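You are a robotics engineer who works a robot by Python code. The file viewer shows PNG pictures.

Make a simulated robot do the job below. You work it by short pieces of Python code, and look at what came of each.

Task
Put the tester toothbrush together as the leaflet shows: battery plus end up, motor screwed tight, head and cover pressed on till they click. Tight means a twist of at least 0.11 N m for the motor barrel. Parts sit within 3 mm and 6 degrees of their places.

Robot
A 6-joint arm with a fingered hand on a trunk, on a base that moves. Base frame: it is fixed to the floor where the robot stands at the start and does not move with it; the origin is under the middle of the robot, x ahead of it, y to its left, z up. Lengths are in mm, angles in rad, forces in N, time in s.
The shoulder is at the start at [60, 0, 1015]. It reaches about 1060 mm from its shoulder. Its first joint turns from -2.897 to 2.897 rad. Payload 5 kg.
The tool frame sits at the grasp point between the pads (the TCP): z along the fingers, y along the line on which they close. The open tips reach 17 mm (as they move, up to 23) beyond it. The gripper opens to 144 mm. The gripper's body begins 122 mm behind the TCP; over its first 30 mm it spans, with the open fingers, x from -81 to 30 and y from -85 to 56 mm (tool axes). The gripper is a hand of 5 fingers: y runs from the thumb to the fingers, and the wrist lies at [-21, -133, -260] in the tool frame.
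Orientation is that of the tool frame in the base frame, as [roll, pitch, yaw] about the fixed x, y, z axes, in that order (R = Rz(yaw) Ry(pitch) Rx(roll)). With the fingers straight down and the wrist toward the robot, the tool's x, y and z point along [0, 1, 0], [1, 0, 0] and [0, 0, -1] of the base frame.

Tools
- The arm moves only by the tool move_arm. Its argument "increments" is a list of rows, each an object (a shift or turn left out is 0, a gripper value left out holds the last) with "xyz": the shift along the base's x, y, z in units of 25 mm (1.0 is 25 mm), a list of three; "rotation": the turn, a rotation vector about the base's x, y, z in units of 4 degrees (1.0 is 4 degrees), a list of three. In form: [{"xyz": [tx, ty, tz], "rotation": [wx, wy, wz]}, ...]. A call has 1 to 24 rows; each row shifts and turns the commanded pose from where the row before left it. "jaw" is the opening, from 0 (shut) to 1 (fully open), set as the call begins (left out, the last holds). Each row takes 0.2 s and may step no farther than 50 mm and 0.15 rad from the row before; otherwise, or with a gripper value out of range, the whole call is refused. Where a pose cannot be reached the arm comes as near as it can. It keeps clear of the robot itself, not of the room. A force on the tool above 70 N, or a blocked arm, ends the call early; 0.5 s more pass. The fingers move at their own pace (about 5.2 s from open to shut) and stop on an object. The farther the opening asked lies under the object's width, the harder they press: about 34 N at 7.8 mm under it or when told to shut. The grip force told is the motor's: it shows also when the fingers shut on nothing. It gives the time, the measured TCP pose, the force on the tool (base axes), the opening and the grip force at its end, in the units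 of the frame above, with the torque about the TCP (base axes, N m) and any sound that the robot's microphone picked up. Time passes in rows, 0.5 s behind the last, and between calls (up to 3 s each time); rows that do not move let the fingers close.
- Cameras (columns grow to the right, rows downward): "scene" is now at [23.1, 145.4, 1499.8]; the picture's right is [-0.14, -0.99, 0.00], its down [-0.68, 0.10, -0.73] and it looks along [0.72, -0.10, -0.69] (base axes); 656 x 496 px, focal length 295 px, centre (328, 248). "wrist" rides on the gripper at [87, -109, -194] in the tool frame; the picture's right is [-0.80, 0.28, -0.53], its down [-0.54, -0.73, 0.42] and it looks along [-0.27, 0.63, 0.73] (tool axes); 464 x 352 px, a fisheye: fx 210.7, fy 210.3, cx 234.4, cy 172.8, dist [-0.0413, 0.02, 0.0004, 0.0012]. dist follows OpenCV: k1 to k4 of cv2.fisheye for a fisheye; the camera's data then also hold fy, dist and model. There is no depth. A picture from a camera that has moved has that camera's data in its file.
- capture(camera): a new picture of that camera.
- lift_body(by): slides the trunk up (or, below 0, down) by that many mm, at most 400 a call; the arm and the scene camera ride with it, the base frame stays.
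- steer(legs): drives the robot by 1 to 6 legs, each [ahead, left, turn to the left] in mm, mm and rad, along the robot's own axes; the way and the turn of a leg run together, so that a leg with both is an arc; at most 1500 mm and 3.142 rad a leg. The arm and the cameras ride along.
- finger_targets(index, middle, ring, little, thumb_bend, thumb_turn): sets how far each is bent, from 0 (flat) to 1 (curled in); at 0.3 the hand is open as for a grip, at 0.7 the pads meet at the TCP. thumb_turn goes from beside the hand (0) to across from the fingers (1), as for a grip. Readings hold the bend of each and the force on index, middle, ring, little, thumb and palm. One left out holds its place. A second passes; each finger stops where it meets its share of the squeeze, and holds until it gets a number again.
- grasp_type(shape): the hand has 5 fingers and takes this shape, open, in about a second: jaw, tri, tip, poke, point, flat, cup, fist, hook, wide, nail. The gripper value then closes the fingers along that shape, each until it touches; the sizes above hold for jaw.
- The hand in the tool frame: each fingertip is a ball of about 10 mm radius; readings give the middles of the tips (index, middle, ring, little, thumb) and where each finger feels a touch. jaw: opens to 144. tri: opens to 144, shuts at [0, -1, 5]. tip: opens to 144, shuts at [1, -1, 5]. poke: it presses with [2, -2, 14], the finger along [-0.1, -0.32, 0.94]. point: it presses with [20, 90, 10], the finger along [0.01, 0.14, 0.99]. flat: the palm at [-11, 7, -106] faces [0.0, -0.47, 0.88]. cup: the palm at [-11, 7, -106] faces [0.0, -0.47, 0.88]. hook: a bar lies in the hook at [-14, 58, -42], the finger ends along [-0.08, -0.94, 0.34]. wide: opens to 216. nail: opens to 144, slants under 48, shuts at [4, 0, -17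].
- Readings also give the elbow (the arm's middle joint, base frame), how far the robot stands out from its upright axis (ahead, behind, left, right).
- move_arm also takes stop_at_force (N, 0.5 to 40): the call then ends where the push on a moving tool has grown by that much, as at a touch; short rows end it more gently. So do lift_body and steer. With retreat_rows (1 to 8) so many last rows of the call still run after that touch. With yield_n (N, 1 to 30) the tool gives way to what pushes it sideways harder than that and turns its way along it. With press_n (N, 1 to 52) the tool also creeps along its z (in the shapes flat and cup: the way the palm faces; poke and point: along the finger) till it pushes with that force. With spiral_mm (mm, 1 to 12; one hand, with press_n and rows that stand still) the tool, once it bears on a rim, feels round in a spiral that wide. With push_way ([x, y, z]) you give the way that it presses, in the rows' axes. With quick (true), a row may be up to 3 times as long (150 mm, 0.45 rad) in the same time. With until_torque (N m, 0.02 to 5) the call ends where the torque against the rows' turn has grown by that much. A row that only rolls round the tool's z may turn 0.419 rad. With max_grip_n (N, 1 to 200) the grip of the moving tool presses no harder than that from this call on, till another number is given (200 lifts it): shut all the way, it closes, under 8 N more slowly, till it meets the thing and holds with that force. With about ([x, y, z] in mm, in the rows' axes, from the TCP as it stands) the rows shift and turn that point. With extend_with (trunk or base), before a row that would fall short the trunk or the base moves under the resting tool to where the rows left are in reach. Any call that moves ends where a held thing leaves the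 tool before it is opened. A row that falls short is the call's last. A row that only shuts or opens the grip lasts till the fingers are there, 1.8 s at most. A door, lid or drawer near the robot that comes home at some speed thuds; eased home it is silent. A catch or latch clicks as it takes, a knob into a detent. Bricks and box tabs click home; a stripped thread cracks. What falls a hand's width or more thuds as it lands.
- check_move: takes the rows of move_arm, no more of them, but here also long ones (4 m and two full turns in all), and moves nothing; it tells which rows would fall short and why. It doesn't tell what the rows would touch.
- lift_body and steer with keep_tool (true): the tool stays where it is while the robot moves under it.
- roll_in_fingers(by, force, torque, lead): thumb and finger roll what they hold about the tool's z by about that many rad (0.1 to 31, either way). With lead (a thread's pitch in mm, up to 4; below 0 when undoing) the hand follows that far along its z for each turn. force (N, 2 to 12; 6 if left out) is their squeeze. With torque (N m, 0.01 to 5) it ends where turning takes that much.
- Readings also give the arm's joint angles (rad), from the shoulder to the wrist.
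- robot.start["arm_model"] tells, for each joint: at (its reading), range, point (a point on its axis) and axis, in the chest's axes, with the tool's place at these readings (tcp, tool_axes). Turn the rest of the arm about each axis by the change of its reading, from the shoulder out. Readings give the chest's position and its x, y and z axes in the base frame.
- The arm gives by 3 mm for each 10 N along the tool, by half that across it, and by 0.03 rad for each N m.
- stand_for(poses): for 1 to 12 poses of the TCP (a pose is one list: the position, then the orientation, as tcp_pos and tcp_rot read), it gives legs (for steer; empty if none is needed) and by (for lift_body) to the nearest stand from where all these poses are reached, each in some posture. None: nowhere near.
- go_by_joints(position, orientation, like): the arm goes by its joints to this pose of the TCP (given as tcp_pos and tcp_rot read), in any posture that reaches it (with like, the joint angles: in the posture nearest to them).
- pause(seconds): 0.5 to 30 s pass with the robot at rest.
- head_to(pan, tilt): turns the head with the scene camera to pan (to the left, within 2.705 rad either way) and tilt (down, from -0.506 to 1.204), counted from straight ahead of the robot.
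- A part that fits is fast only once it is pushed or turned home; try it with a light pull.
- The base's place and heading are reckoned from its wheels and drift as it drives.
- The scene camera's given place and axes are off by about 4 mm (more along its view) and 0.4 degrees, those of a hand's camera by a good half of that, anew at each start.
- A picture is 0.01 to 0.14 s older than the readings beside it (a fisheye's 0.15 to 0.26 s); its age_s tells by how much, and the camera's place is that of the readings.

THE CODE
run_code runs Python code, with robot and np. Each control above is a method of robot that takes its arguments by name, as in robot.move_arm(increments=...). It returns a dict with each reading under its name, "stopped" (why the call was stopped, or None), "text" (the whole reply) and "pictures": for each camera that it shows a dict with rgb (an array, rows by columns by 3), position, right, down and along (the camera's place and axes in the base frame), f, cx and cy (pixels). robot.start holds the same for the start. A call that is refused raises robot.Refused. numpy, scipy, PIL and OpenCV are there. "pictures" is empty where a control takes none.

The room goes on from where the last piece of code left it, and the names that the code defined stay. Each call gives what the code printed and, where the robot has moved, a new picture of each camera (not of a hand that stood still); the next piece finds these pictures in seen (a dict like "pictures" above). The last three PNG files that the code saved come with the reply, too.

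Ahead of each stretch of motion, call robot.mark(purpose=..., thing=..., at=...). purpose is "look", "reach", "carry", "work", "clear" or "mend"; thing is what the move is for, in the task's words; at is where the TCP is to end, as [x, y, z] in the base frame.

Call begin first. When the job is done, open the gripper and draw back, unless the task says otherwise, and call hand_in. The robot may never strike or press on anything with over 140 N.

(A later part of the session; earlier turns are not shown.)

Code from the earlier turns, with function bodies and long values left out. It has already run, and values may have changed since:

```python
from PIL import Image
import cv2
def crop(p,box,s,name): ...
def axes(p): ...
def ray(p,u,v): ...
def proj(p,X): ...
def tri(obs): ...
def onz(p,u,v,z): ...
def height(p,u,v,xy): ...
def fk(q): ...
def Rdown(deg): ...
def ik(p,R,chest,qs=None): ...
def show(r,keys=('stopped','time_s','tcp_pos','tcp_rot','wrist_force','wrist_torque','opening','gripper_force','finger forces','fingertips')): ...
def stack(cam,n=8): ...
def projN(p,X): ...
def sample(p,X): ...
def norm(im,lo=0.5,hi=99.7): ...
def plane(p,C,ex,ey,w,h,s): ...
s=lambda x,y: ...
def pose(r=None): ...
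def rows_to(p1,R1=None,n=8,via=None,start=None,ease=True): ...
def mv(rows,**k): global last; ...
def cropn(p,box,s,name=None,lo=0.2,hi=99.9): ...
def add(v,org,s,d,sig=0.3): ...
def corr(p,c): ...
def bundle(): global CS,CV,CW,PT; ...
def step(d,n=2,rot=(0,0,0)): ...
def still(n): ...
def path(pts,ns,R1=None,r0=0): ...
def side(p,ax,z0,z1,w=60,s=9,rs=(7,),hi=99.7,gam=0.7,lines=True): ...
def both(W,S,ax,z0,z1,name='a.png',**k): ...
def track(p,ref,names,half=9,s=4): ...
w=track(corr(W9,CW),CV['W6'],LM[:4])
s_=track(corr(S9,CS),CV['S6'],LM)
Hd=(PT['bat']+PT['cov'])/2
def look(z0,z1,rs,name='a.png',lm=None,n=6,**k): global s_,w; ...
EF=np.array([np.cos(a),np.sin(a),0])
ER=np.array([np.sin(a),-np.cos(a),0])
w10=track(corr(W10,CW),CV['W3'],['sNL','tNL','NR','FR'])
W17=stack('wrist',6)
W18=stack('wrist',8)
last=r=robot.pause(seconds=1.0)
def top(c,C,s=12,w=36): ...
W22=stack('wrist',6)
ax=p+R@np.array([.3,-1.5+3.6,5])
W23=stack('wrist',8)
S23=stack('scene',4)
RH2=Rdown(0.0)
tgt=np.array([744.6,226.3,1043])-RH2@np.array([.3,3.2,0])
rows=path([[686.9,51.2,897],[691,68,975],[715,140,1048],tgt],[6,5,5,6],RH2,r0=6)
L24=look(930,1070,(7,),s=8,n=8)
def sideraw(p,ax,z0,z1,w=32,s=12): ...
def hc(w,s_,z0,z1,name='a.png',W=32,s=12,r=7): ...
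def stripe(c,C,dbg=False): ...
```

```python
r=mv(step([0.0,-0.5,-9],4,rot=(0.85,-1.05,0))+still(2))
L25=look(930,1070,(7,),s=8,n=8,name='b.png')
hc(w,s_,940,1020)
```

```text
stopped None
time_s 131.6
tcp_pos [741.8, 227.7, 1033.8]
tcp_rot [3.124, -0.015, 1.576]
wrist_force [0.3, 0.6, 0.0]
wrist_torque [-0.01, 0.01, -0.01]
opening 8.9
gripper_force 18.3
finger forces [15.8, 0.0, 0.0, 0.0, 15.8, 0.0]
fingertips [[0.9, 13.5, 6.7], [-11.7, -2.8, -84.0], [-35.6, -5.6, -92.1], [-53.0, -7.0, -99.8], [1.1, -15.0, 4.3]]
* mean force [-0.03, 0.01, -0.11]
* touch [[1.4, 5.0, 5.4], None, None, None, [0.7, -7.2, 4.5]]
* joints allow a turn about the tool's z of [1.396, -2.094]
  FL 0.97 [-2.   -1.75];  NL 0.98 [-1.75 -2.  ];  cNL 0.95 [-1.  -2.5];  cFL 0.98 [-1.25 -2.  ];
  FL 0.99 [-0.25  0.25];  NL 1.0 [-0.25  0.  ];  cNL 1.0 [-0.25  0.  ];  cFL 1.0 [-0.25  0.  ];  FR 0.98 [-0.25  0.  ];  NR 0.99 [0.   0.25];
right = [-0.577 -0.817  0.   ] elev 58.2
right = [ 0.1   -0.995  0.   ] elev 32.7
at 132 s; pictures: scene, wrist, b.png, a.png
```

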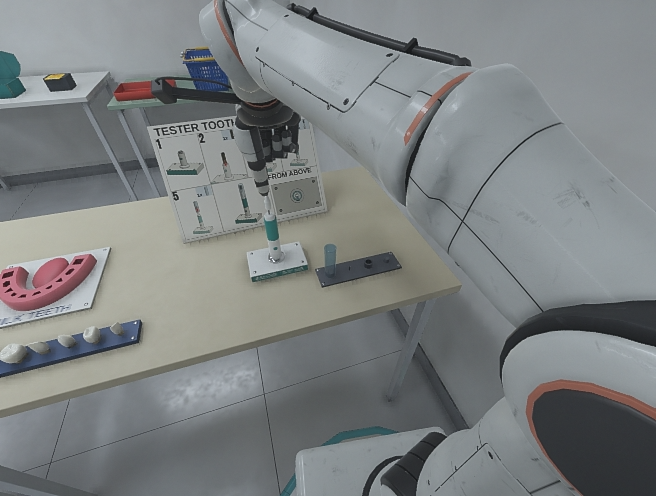

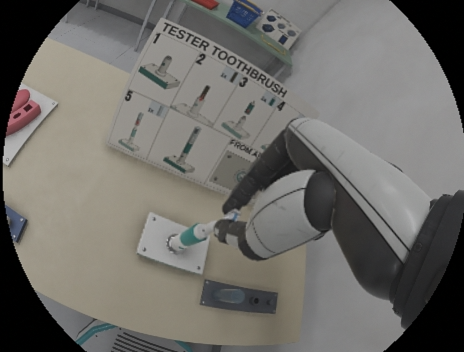

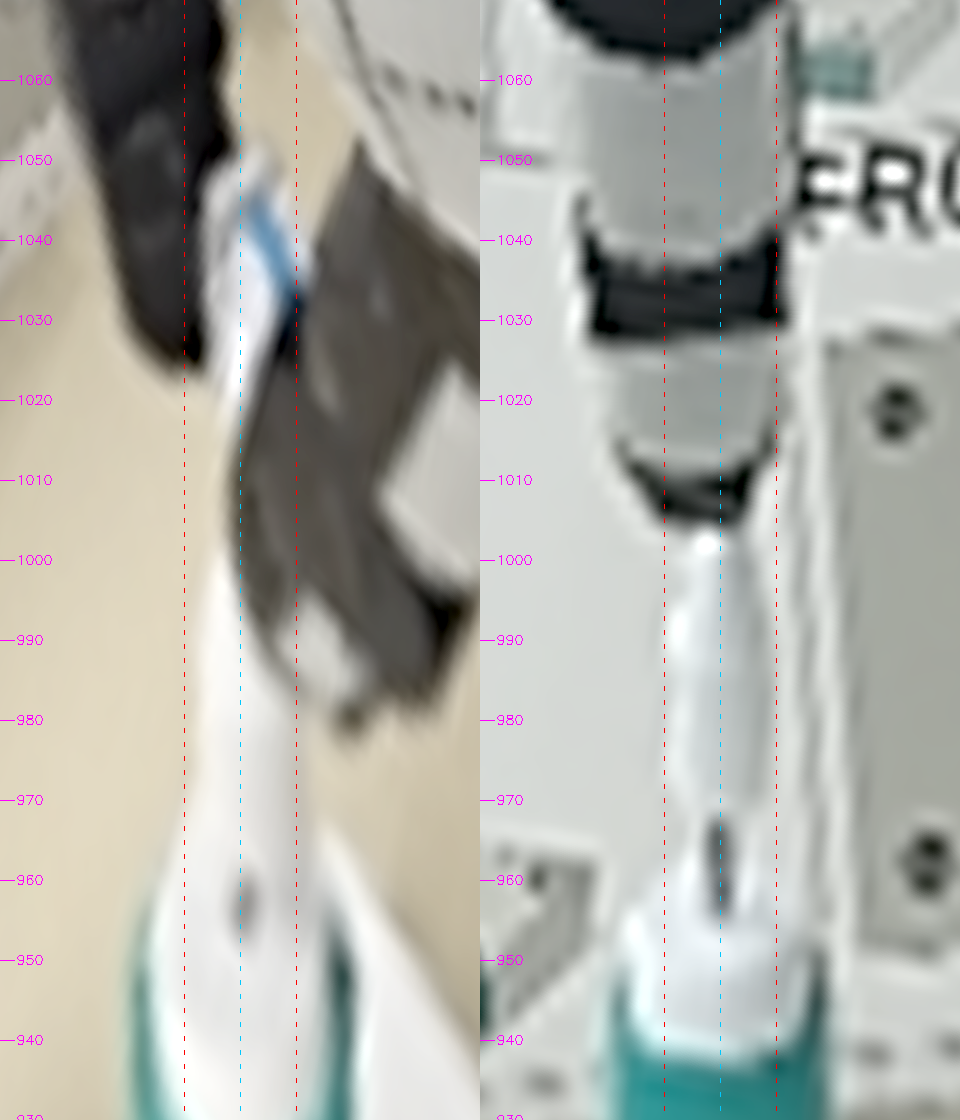

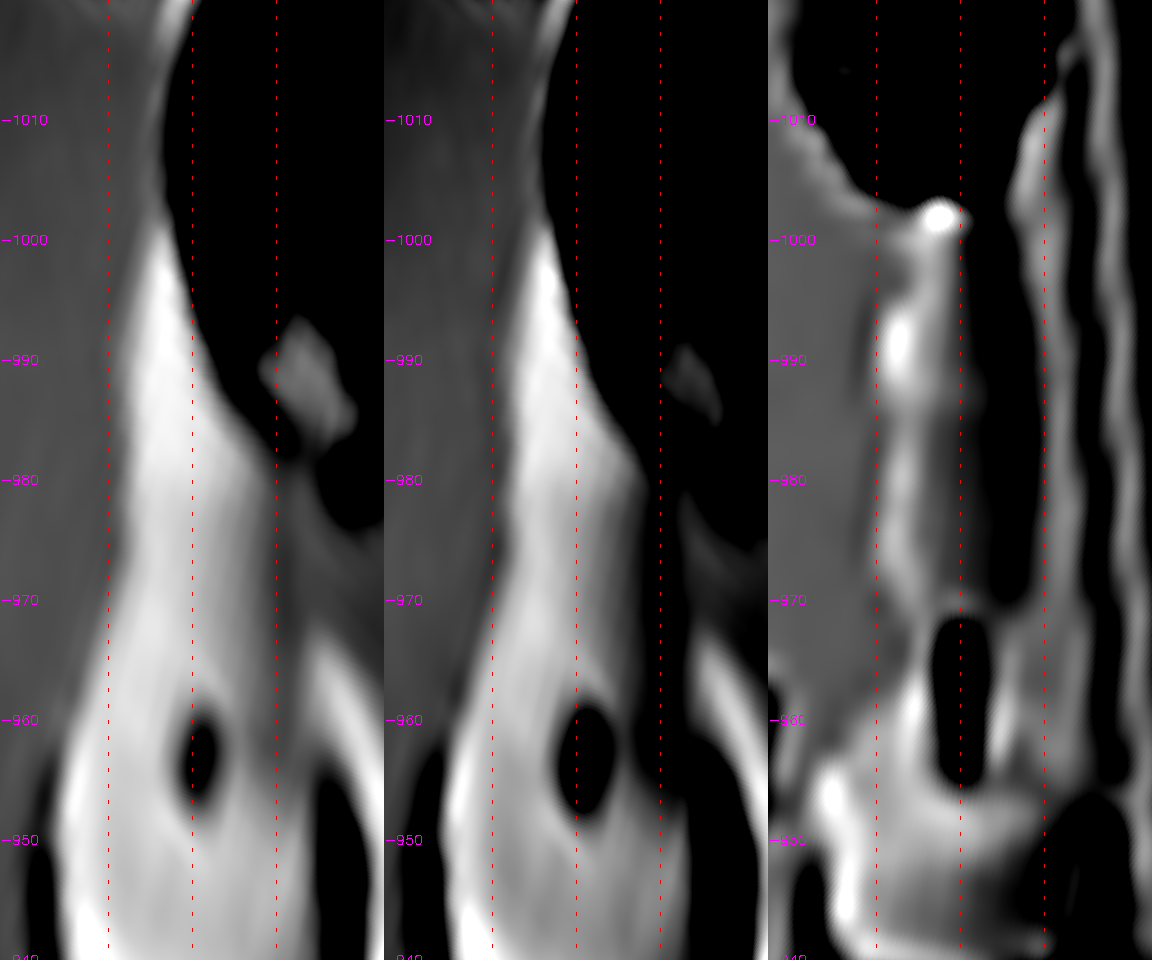

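```python
r=mv(step([1.0,-0.2,-1],2)+step([0,0,-16],12),stop_at_force=2.5)
L26=look(930,1070,(7,),s=8,n=8,name='b.png')
hc(w,s_,940,1020)
```

```text
stopped stopped in row 10: the force on the tool changed by as much as was asked; the commanded pose now lies on the row's line, as far along as the tool got
time_s 134.1
tcp_pos [742.5, 226.3, 1027.7]
tcp_rot [3.124, -0.015, 1.576]
wrist_force [-0.2, 0.0, 0.5]
wrist_torque [0.01, 0.04, 0.02]
opening 9.0
gripper_force 17.8
finger forces [16.3, 0.1, 0.0, 0.0, 16.2, 0.1]
fingertips [[3.3, 13.1, 5.4], [-11.7, -2.8, -84.0], [-35.6, -5.6, -92.1], [-53.0, -7.0, -99.8], [1.1, -15.0, 4.3]]
* touch [[3.2, 6.5, 5.5], None, None, None, [1.0, -7.2, 4.4]]
* joints allow a turn about the tool's z of [1.571, -2.094]
* stopped in row 10 the force on the tool changed by as much as was asked; the commanded pose now lies on the row's line, as far along as the tool got
  FL 0.96 [-0.5  -1.25];  NL 0.98 [ 0.   -1.25];  cNL 0.96 [ 0.25 -1.5 ];  cFL 0.98 [-0.25 -1.25];
  FL 1.0 [-0.25  0.  ];  NL 0.99 [0.   0.25];  cNL 1.0 [-0.25  0.  ];  cFL 1.0 [-0.25  0.25];  FR 0.99 [0.   0.25];  NR 0.99 [0.   0.25];
right = [-0.579 -0.815  0.   ] elev 57.8
right = [ 0.1   -0.995  0.   ] elev 32.7
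at 134 s; pictures: scene, wrist, b.png, a.png
```

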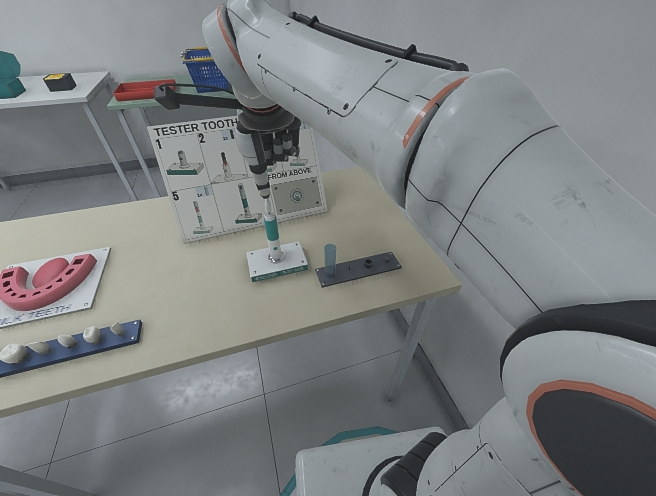

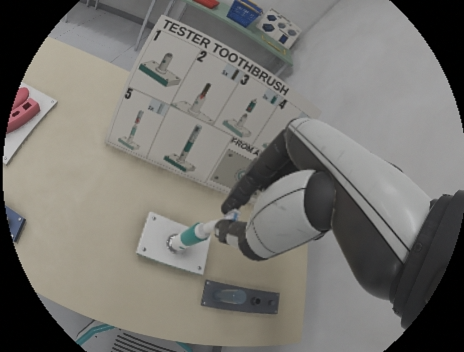

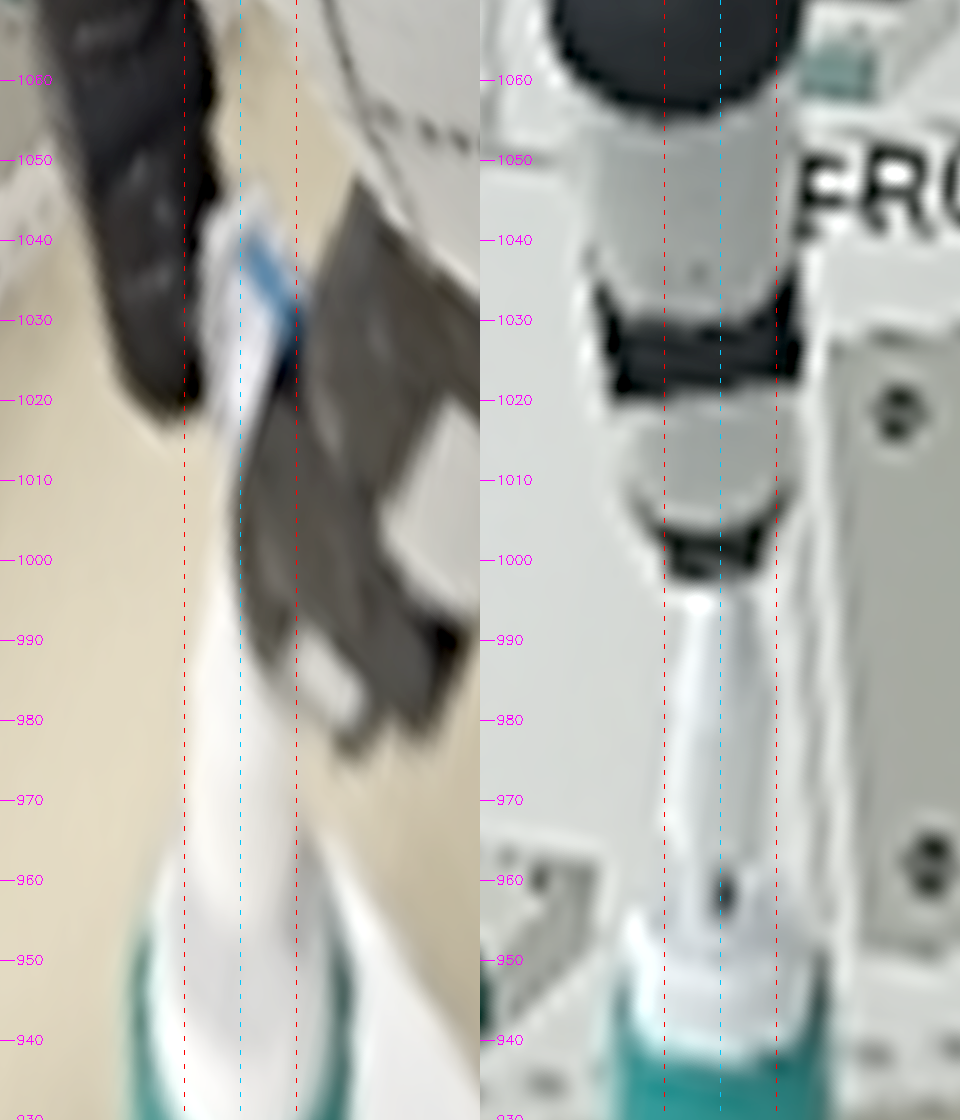

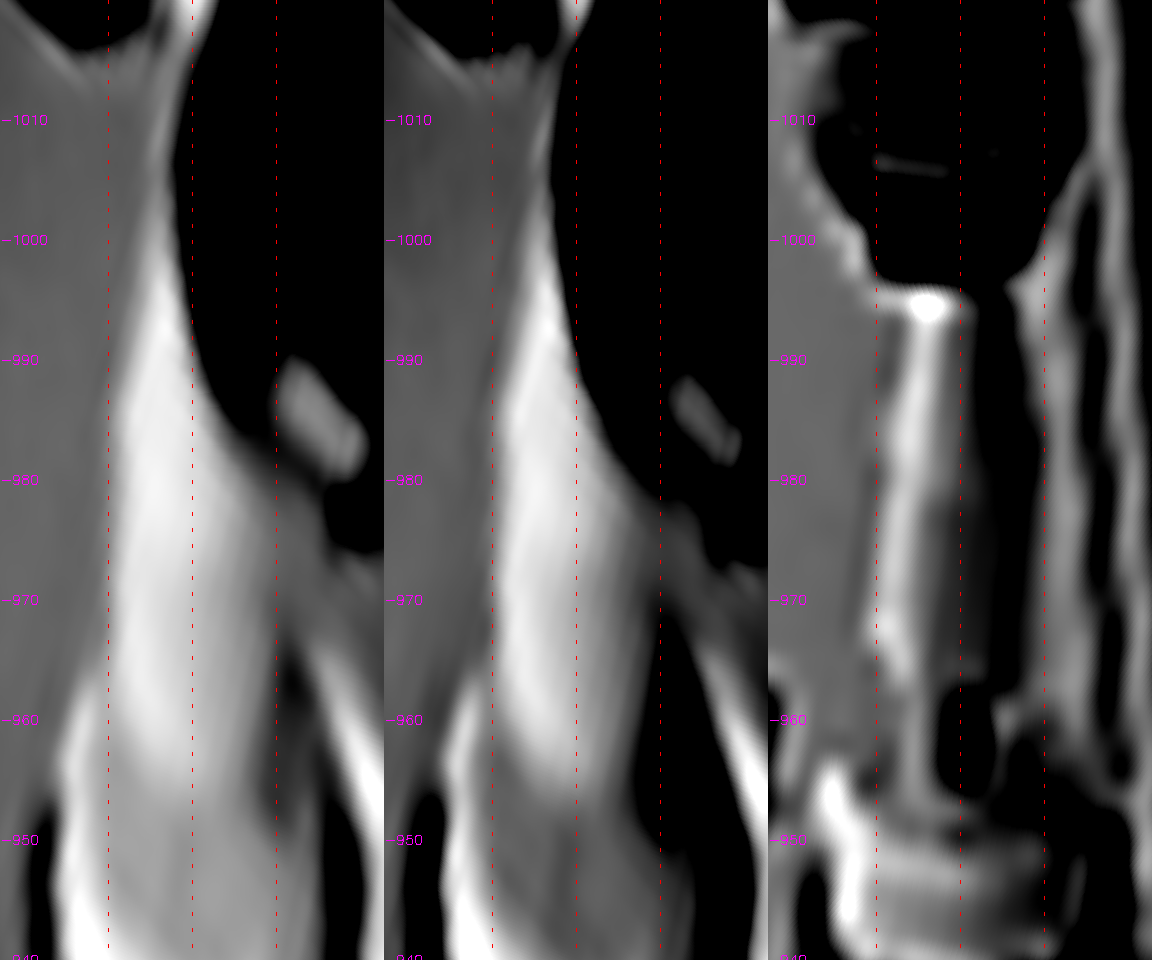

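```python
def yawview(w,zb,name='c.png'):
    C=[PT['H'][0],PT['H'][1],zb+74]
    print(stripe(w,C)); Image.fromarray(np.hstack([top(corr(W18,CW),[690,51,875]),top(w,C)])).save(name)
w26=w
r=mv(step([0.2,-0.8,-1],2)+step([0,0,-11],11),stop_at_force=4)
L27=look(930,1070,(7,),s=8,n=8,name='b.png')
hc(w,s_,935,1015)
yawview(w,last['tcp_pos'][2]-61.2)
```

```text
stopped stopped in row 6: the force on the tool changed by as much as was asked; the commanded pose now lies on the row's line, as far along as the tool got
time_s 135.7
tcp_pos [744.2, 224.9, 1025.0]
tcp_rot [3.124, -0.015, 1.576]
wrist_force [0.8, -0.6, -2.4]
wrist_torque [0.05, 0.0, -0.02]
opening 9.0
gripper_force 18.2
finger forces [16.4, 0.0, 0.0, 0.0, 16.6, 0.0]
fingertips [[0.2, 13.6, 5.0], [-11.7, -2.8, -84.0], [-35.6, -5.6, -92.1], [-53.0, -7.0, -99.8], [1.1, -15.0, 4.3]]
* touch [[1.8, 6.1, 6.1], None, None, None, [1.1, -6.4, 3.7]]
* joints allow a turn about the tool's z of [1.571, -2.094]
* stopped in row 6 the force on the tool changed by as much as was asked; the commanded pose now lies on the row's line, as far along as the tool got
  FL 0.97 [-2.25 -1.75];  NL 0.98 [-1.75 -1.75];  cNL 0.96 [-1.25 -2.25];  cFL 0.98 [-2.   -1.75];
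  FL 0.99 [-0.25  0.  ];  NL 0.99 [-0.25  0.  ];  cNL 1.0 [0. 0.];  cFL 0.99 [-0.25  0.25];  FR 0.99 [0.25 0.25];  NR 0.99 [0.   0.25];
right = [-0.579 -0.815  0.   ] elev 57.8
right = [ 0.1   -0.995  0.   ] elev 32.7
[-8.4, -6.3]
at 136 s; pictures: scene, wrist, b.png, a.png, c.png
```

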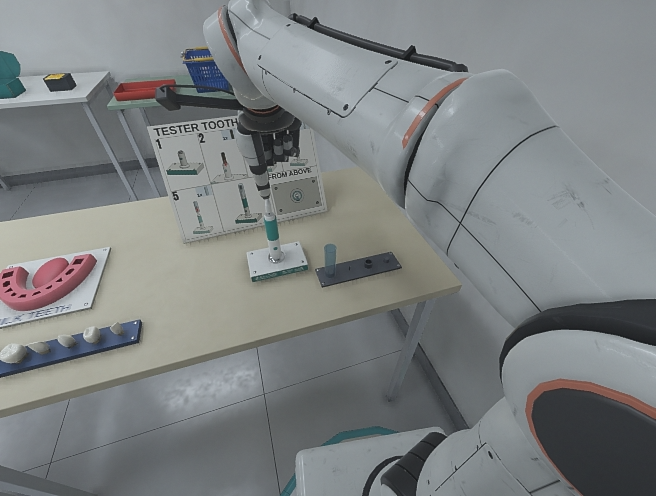

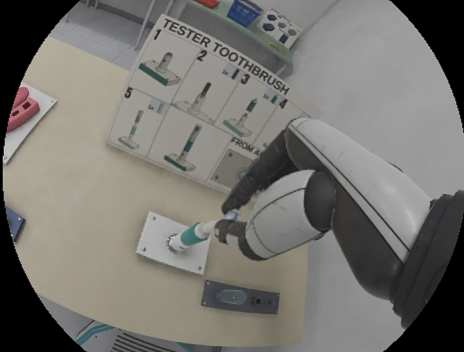

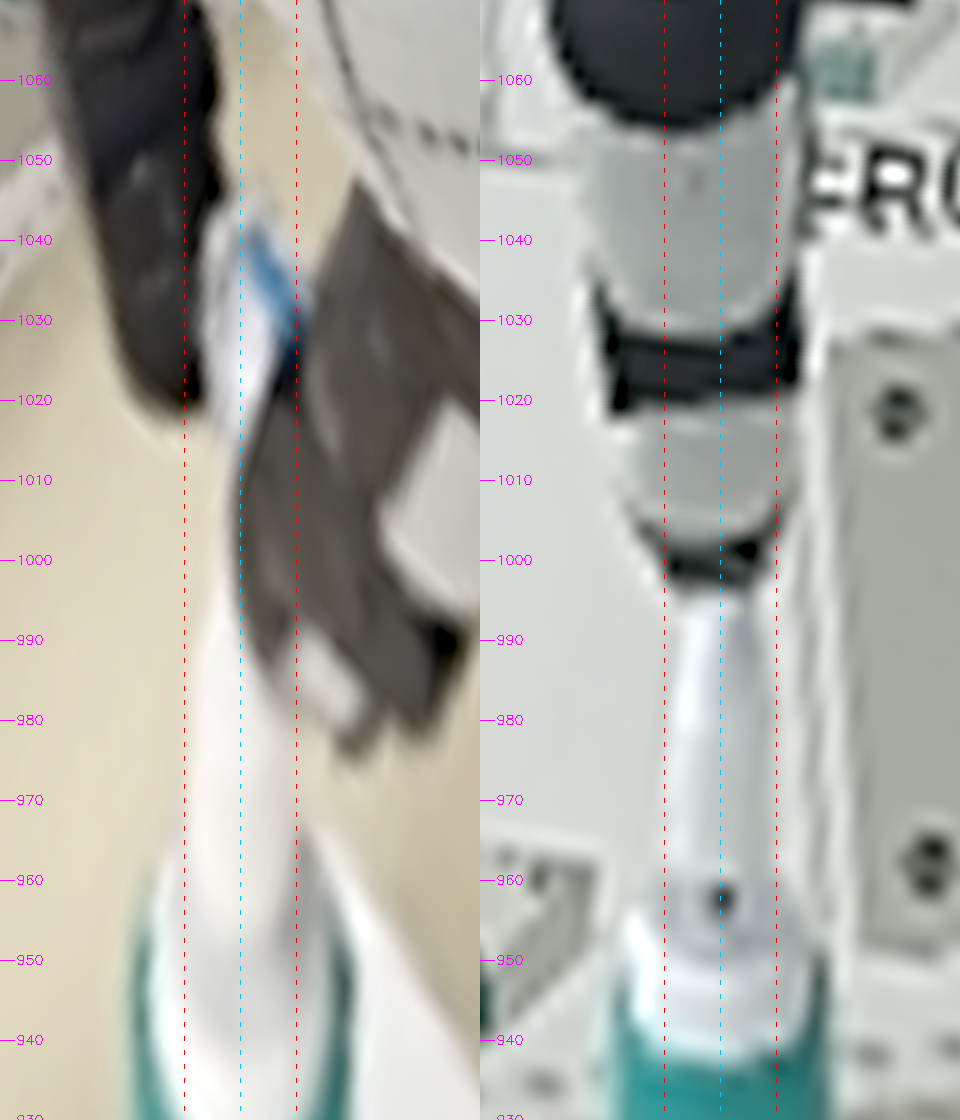

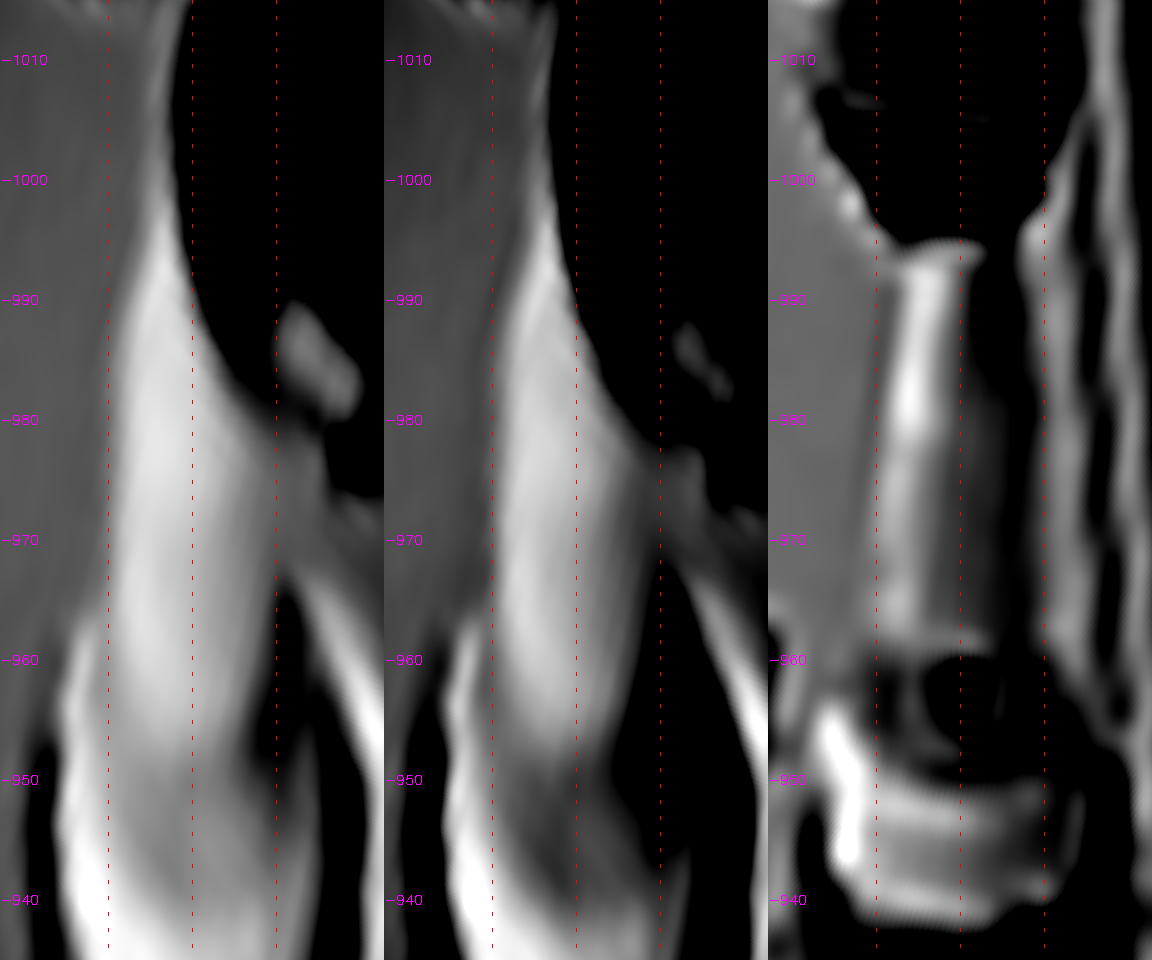

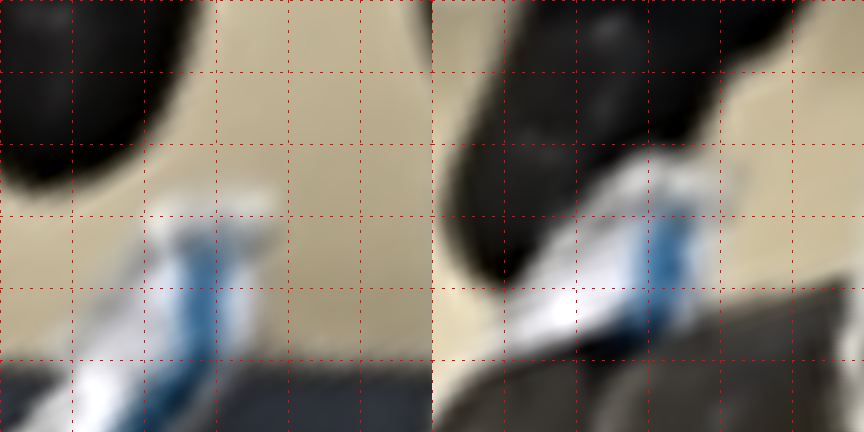

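```python
def stripe2(c,C):
    s=12;W=30; a=plane(c,C,ER,EF,W,W,s); b=a[...,2]-a[...,0]
    ys=np.where(b.max(1)>0.6*b.max())[0]; y0=ys.min()
    sub=np.clip(b[y0+12:y0+80]-0.5*b.max(),0,None); x0=(sub.sum(0)*np.arange(W*s)).sum()/sub.sum()
    C0=np.array(C)+ER*(x0/s-W/2)+EF*(W/2-(y0+52)/s)
    u0,v0=proj(c,C0); Y=c['f32']@[.299,.587,.114]; D=[]
    for v in range(int(v0)-12,int(v0)+13):
        for u in range(int(u0)-12,int(u0)+13):
            X=onz(c,u+.5,v+.5,C[2])-C0; D.append((X@ER,X@EF,Y[v,u]))
    D=np.array(D); wt=np.exp(-(D[:,0]/3.0)**6-(D[:,1]/2.9)**6); D=D[wt>.02]; wt=wt[wt>.02]
    E=[];A=np.arange(-25,25,.25)
    for t in A:
        x=D[:,0]+np.tan(np.radians(t))*D[:,1]
        B=np.exp(-((x[:,None]-np.arange(-4.8,5,1.2))/1.3)**2); B=np.c_[B,D[:,1]]
        k=np.linalg.lstsq(B*wt[:,None]**.5,D[:,2]*wt**.5,rcond=None)[0]; E.append((wt*(B@k-D[:,2])**2).sum()/wt.sum())
    g=norm(plane(c,C0+EF*2,ER,EF,22,26,12)@[.299,.587,.114]); g=np.dstack([g]*3).copy()
    for y in range(0,312,12): cv2.line(g,(132,y),(132,y+2),(255,0,0),1)
    return A[np.argmin(E)],round(min(E)**.5,1),g
G=[]
hx,hy=PT['H'][:2]
for n,c,C in [('W2',CV['W2'],[Hd[0],Hd[1],877]),('W3',CV['W3'],[Hd[0],Hd[1],877]),('W10',w10,[Hd[0],Hd[1],877]),('W17',corr(W17,CW),[690,51,873]),('W18',corr(W18,CW),[690,51,873]),('W23',corr(W23,CW),[690,51,873])]+[(n,L[0],[hx,hy,L[2]['tcp_pos'][2]+12.5]) for n,L in (('24',L24),('25',L25),('26',L26),('27',L27))]:
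    a,e,g=stripe2(c,C); print(n,a,e); G.append(g)
Image.fromarray(np.vstack([np.hstack(G[:5]),np.hstack(G[5:])])).save('a.png')
```

```text
W2 0.0 2.6
W3 8.25 5.5
W10 -4.5 5.7
W17 6.5 2.3
W18 -3.25 3.2
W23 7.5 2.8
24 -2.5 3.3
25 -18.0 5.3
26 -4.75 4.9
27 -7.0 4.7
at 136 s; pictures: a.png
```

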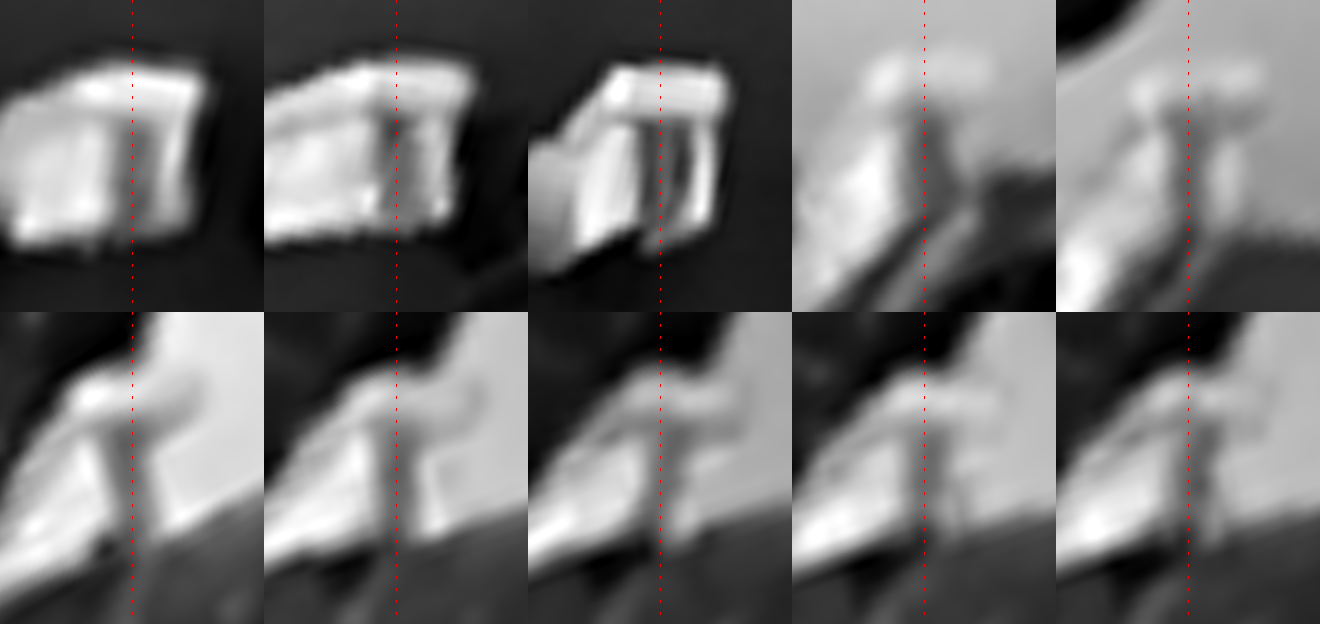

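```python
robot.mark(purpose='work',thing='head',at=[742.8,225.5,1016])
r=mv(step([-1.1,0.0,-4],5,rot=(0,0,3.5))+still(2),max_grip_n=24)
L28=look(930,1070,(7,),s=8,n=8,name='b.png')
a,e,g=stripe2(w,[hx,hy,last['tcp_pos'][2]+12.5]); print(a,e)
Image.fromarray(np.hstack([G[4],G[6],G[9],g])).save('a.png')
yawview(w,last['tcp_pos'][2]-59.5)
```

```text
stopped None
time_s 137.2
tcp_pos [741.8, 225.3, 1023.3]
tcp_rot [3.119, -0.012, 1.629]
wrist_force [1.5, -0.2, 2.5]
wrist_torque [0.0, -0.08, 0.01]
opening 9.3
gripper_force 24.4
finger forces [23.6, 0.0, 0.1, 0.1, 22.8, 0.0]
fingertips [[2.2, 12.2, 4.6], [-11.7, -2.8, -84.0], [-35.6, -5.6, -92.1], [-53.0, -7.0, -99.8], [1.1, -15.3, 3.1]]
* mean force [0.82, 0.58, 2.6]
* touch [[2.4, 6.3, 5.2], None, None, None, [1.7, -7.2, 4.4]]
* joints allow a turn about the tool's z of [1.571, -2.094]
  FL 0.98 [ 0. -1.];  NL 0.98 [ 0.25 -0.75];  cNL 0.96 [ 0.75 -1.75];  cFL 0.98 [ 0.25 -1.  ];
  FL 1.0 [-0.25  0.25];  NL 1.0 [0.   0.25];  cNL 1.0 [-0.25  0.25];  cFL 1.0 [-0.25  0.  ];  FR 0.98 [0.   0.25];  NR 0.99 [0.   0.25];
right = [-0.52  -0.854  0.   ] elev 57.1
right = [ 0.1   -0.995  0.   ] elev 32.7
-8.25 3.2
[-8.2, -8.3]
at 137 s; pictures: scene, wrist, b.png, a.png, c.png
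```

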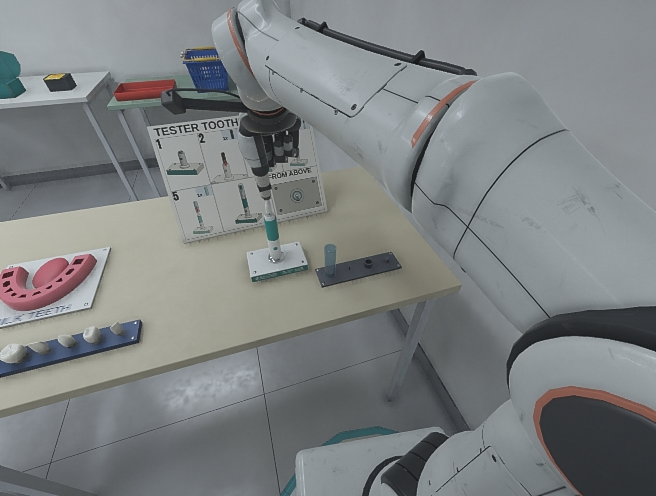

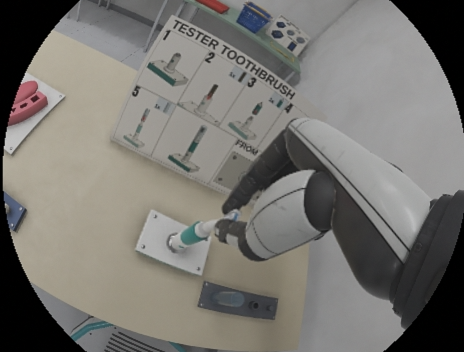

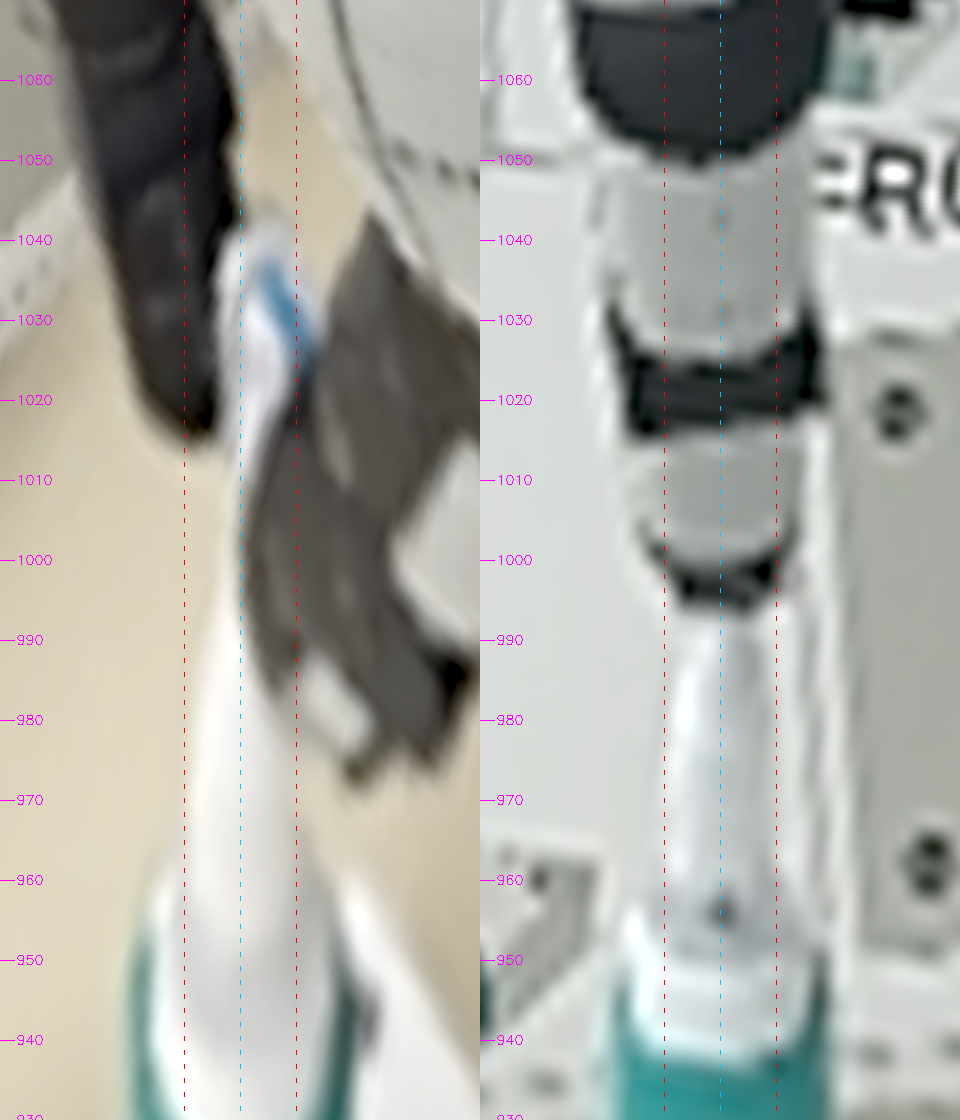

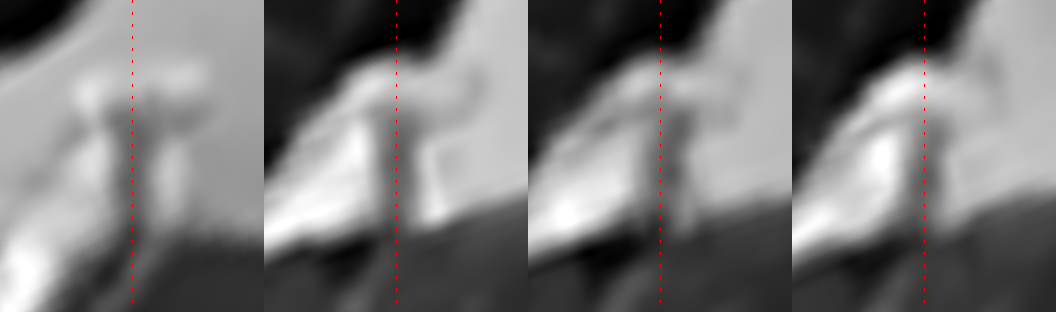

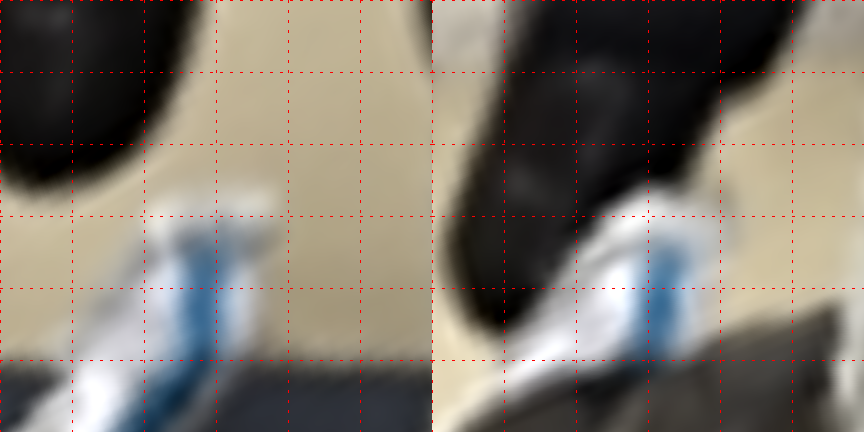

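```python
fr=[('18',corr(W18,CW),873),('22',corr(W22,CW),873),('23',corr(W23,CW),873)]+[(n,L[0],L[2]['tcp_pos'][2]+12.5) for n,L in (('24',L24),('25',L25),('26',L26),('27',L27),('28',L28))]
T=[]
for n,c,z in fr:
    Y=c['f32']@[.299,.587,.114]
    g=np.clip((Y[206:226,226:246]-70)/(np.percentile(Y[206:226,226:246],99.5)-70)*255,0,255).astype(np.uint8)
    T.append(np.kron(g,np.ones((16,16),np.uint8)))
    X=onz(c,235.5,216,z); a=proj(c,X+EF*4)-proj(c,X-EF*4)
    xs=[]
    for v in range(213,221):
        row=Y[v,232:240]; i=np.argmin(row[1:-1])+1; d=(row[i-1]-row[i+1])/(2*(row[i-1]+row[i+1]-2*row[i])); xs.append(round(232.5+i+d,2))
    print(n,'expected du/dv',round(a[0]/a[1],3),np.array(xs))
Image.fromarray(np.vstack([np.hstack(T[:4]),np.hstack(T[4:])])).save('a.png')
```

```text
18 expected du/dv -0.349 [235.58 235.66 235.3  234.56 234.23 233.98 233.43 233.01]
22 expected du/dv -0.352 [236.03 235.92 235.05 234.28 234.17 233.38 232.45 230.86]
23 expected du/dv -0.353 [235.93 236.28 235.95 235.61 235.49 235.26 234.71 234.74]
24 expected du/dv -0.174 [235.92 236.16 235.99 235.62 235.51 235.38 234.97 234.41]
25 expected du/dv -0.165 [236.45 236.54 235.93 235.51 235.15 234.3  233.32 232.92]
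26 expected du/dv -0.165 [236.02 236.03 235.75 235.43 235.36 234.69 234.35 234.14]
27 expected du/dv -0.166 [236.8  236.85 236.25 235.87 235.82 235.4  234.46 234.22]
28 expected du/dv -0.22 [236.61 236.77 236.43 235.86 235.6  235.23 234.29 236.2 ]
at 137 s; pictures: a.png
```

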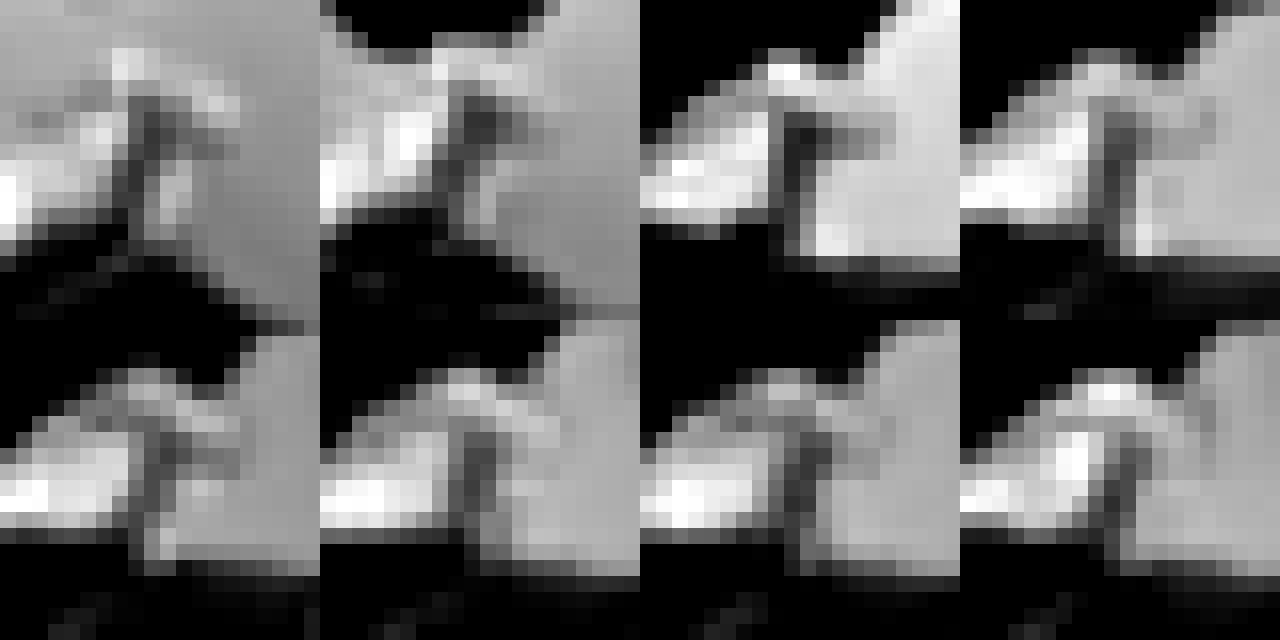

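```python
def slope(c,z):
    Y=c['f32']@[.299,.587,.114]
    g=np.clip((Y[206:226,226:246]-70)/(np.percentile(Y[206:226,226:246],99.5)-70)*255,0,255).astype(np.uint8)
    X=onz(c,235.5,216,z); a=proj(c,X+EF*4)-proj(c,X-EF*4); xs=[]
    for v in range(212,222):
        row=Y[v,232:241]; i=np.argmin(row[1:-1])+1; d=(row[i-1]-row[i+1])/(2*(row[i-1]+row[i+1]-2*row[i])); xs.append(round(232.5+i+d,2))
    print('expected',round(a[0]/a[1],3),'got',np.polyfit(range(5),xs[2:7],1)[0].round(3),np.array(xs))
    return np.kron(g,np.ones((16,16),np.uint8))
r=mv(step([0.4,0.3,-1],5,rot=(0,0,6))+still(2))
L29=look(930,1070,(7,),s=8,n=8,name='b.png')
a,e,g2=stripe2(w,[hx,hy,last['tcp_pos'][2]+12.5]); print(a,e)
t=slope(w,last['tcp_pos'][2]+12.5)
Image.fromarray(np.vstack([np.hstack([G[4],G[6],g,g2])[:,:960,1],np.hstack([T[0],T[7],t])])).save('a.png')
yawview(w,last['tcp_pos'][2]-59.5)
```

```text
stopped None
time_s 138.7
tcp_pos [743.7, 227.3, 1023.5]
tcp_rot [3.126, -0.014, 1.737]
wrist_force [-0.5, 1.3, 3.5]
wrist_torque [0.01, -0.03, 0.0]
opening 9.4
gripper_force 23.6
finger forces [23.5, 0.1, 0.0, 0.0, 23.1, 0.0]
fingertips [[2.2, 12.2, 4.6], [-11.7, -2.8, -84.0], [-35.6, -5.6, -92.1], [-53.0, -7.0, -99.8], [1.1, -15.3, 3.1]]
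* mean force [0.07, 0.48, 3.56]
* touch [[2.0, 6.0, 5.4], None, None, None, [0.9, -6.7, 4.2]]
* joints allow a turn about the tool's z of [1.745, -1.92]
  FL 0.97 [-1. -4.];  NL 0.97 [-0.5  -4.25];  cNL 0.96 [ 0. -5.];  cFL 0.98 [-0.75 -4.25];
  FL 0.99 [-0.25  0.25];  NL 0.99 [-0.25  0.25];  cNL 1.0 [-0.25  0.  ];  cFL 1.0 [-0.25  0.25];  FR 0.98 [-0.25  0.  ];  NR 0.99 [0.   0.25];
right = [-0.447 -0.894  0.   ] elev 57.3
right = [ 0.1   -0.995  0.   ] elev 32.7
4.25 6.2
expected -0.343 got -0.412 [236.32 236.69 236.76 236.2  235.75 235.48 235.06 234.41 234.15 234.6 ]
Traceback (most recent call last):
  File "code51", line 14, in <module>
    Image.fromarray(np.vstack([np.hstack([G[4],G[6],g,g2])[:,:960,1],np.hstack([T[0],T[7],t])])).save('a.png')
                               ~~~~~~~~~^^^^^^^^^^^^^^^^^^
ValueError: all the input arrays must have same number of dimensions, but the array at index 0 has 3 dimension(s) and the array at index 2 has 2 dimension(s)
at 139 s; pictures: scene, wrist, b.png
```

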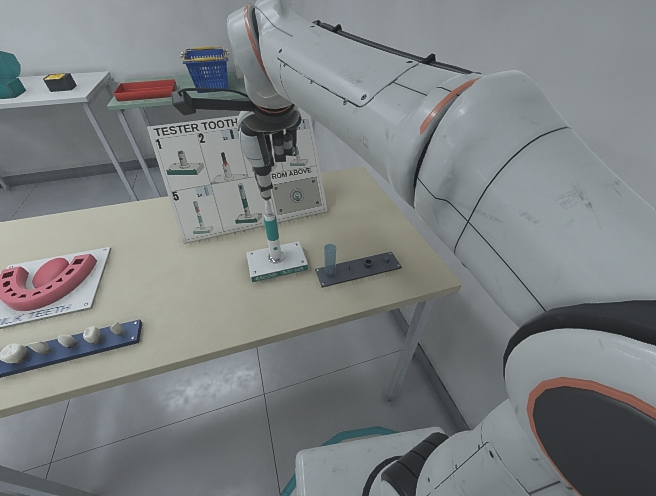

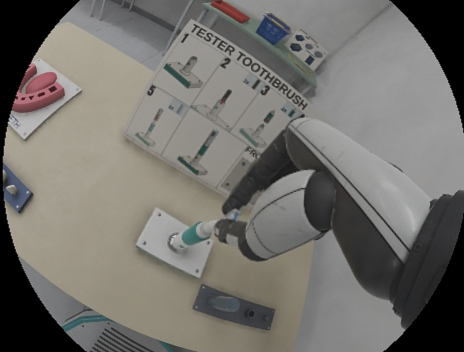

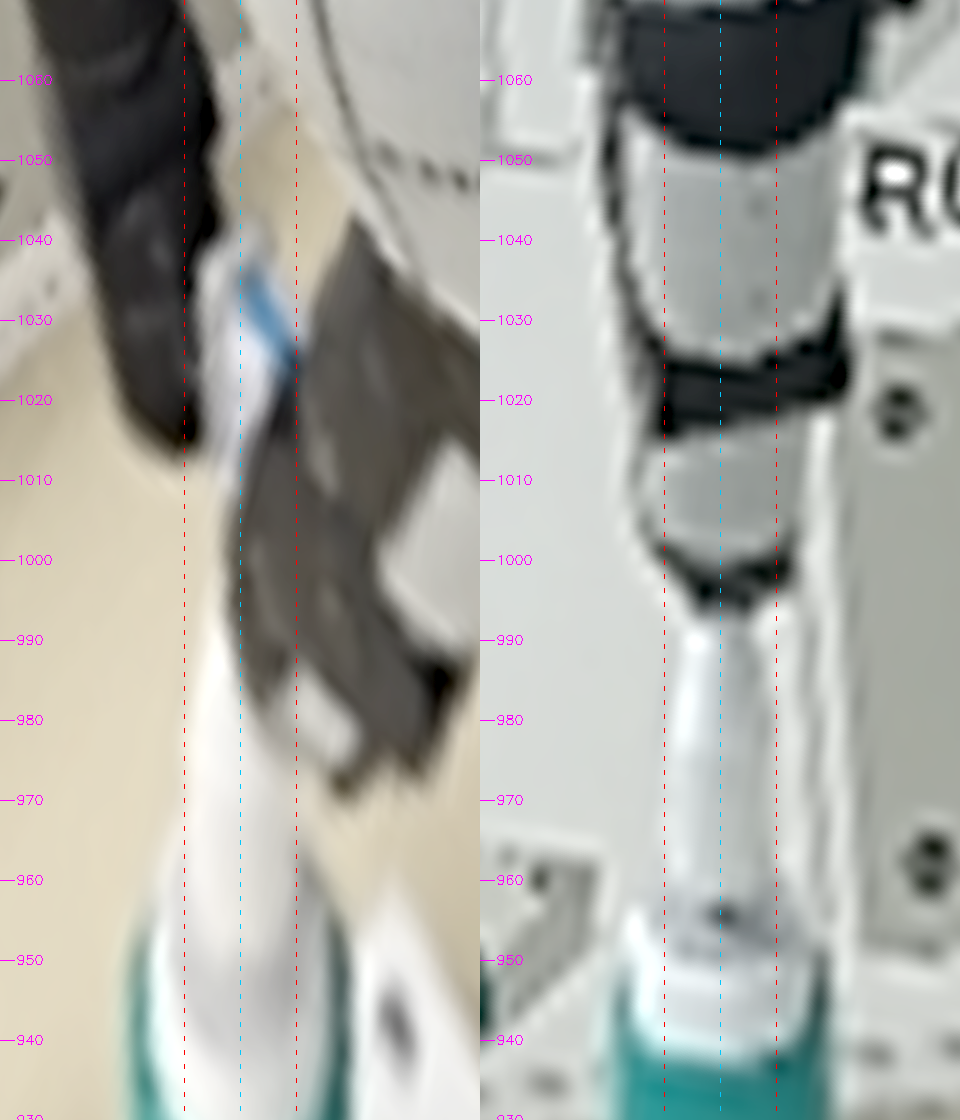

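```python
Image.fromarray(np.hstack([T[0],T[7],t])).save('a.png')
Image.fromarray(np.hstack([G[4],g2])).save('b.png')
yawview(w,last['tcp_pos'][2]-59.5)
```

```text
[-1.1, 2.5]
at 139 s; pictures: a.png, b.png, c.png
```

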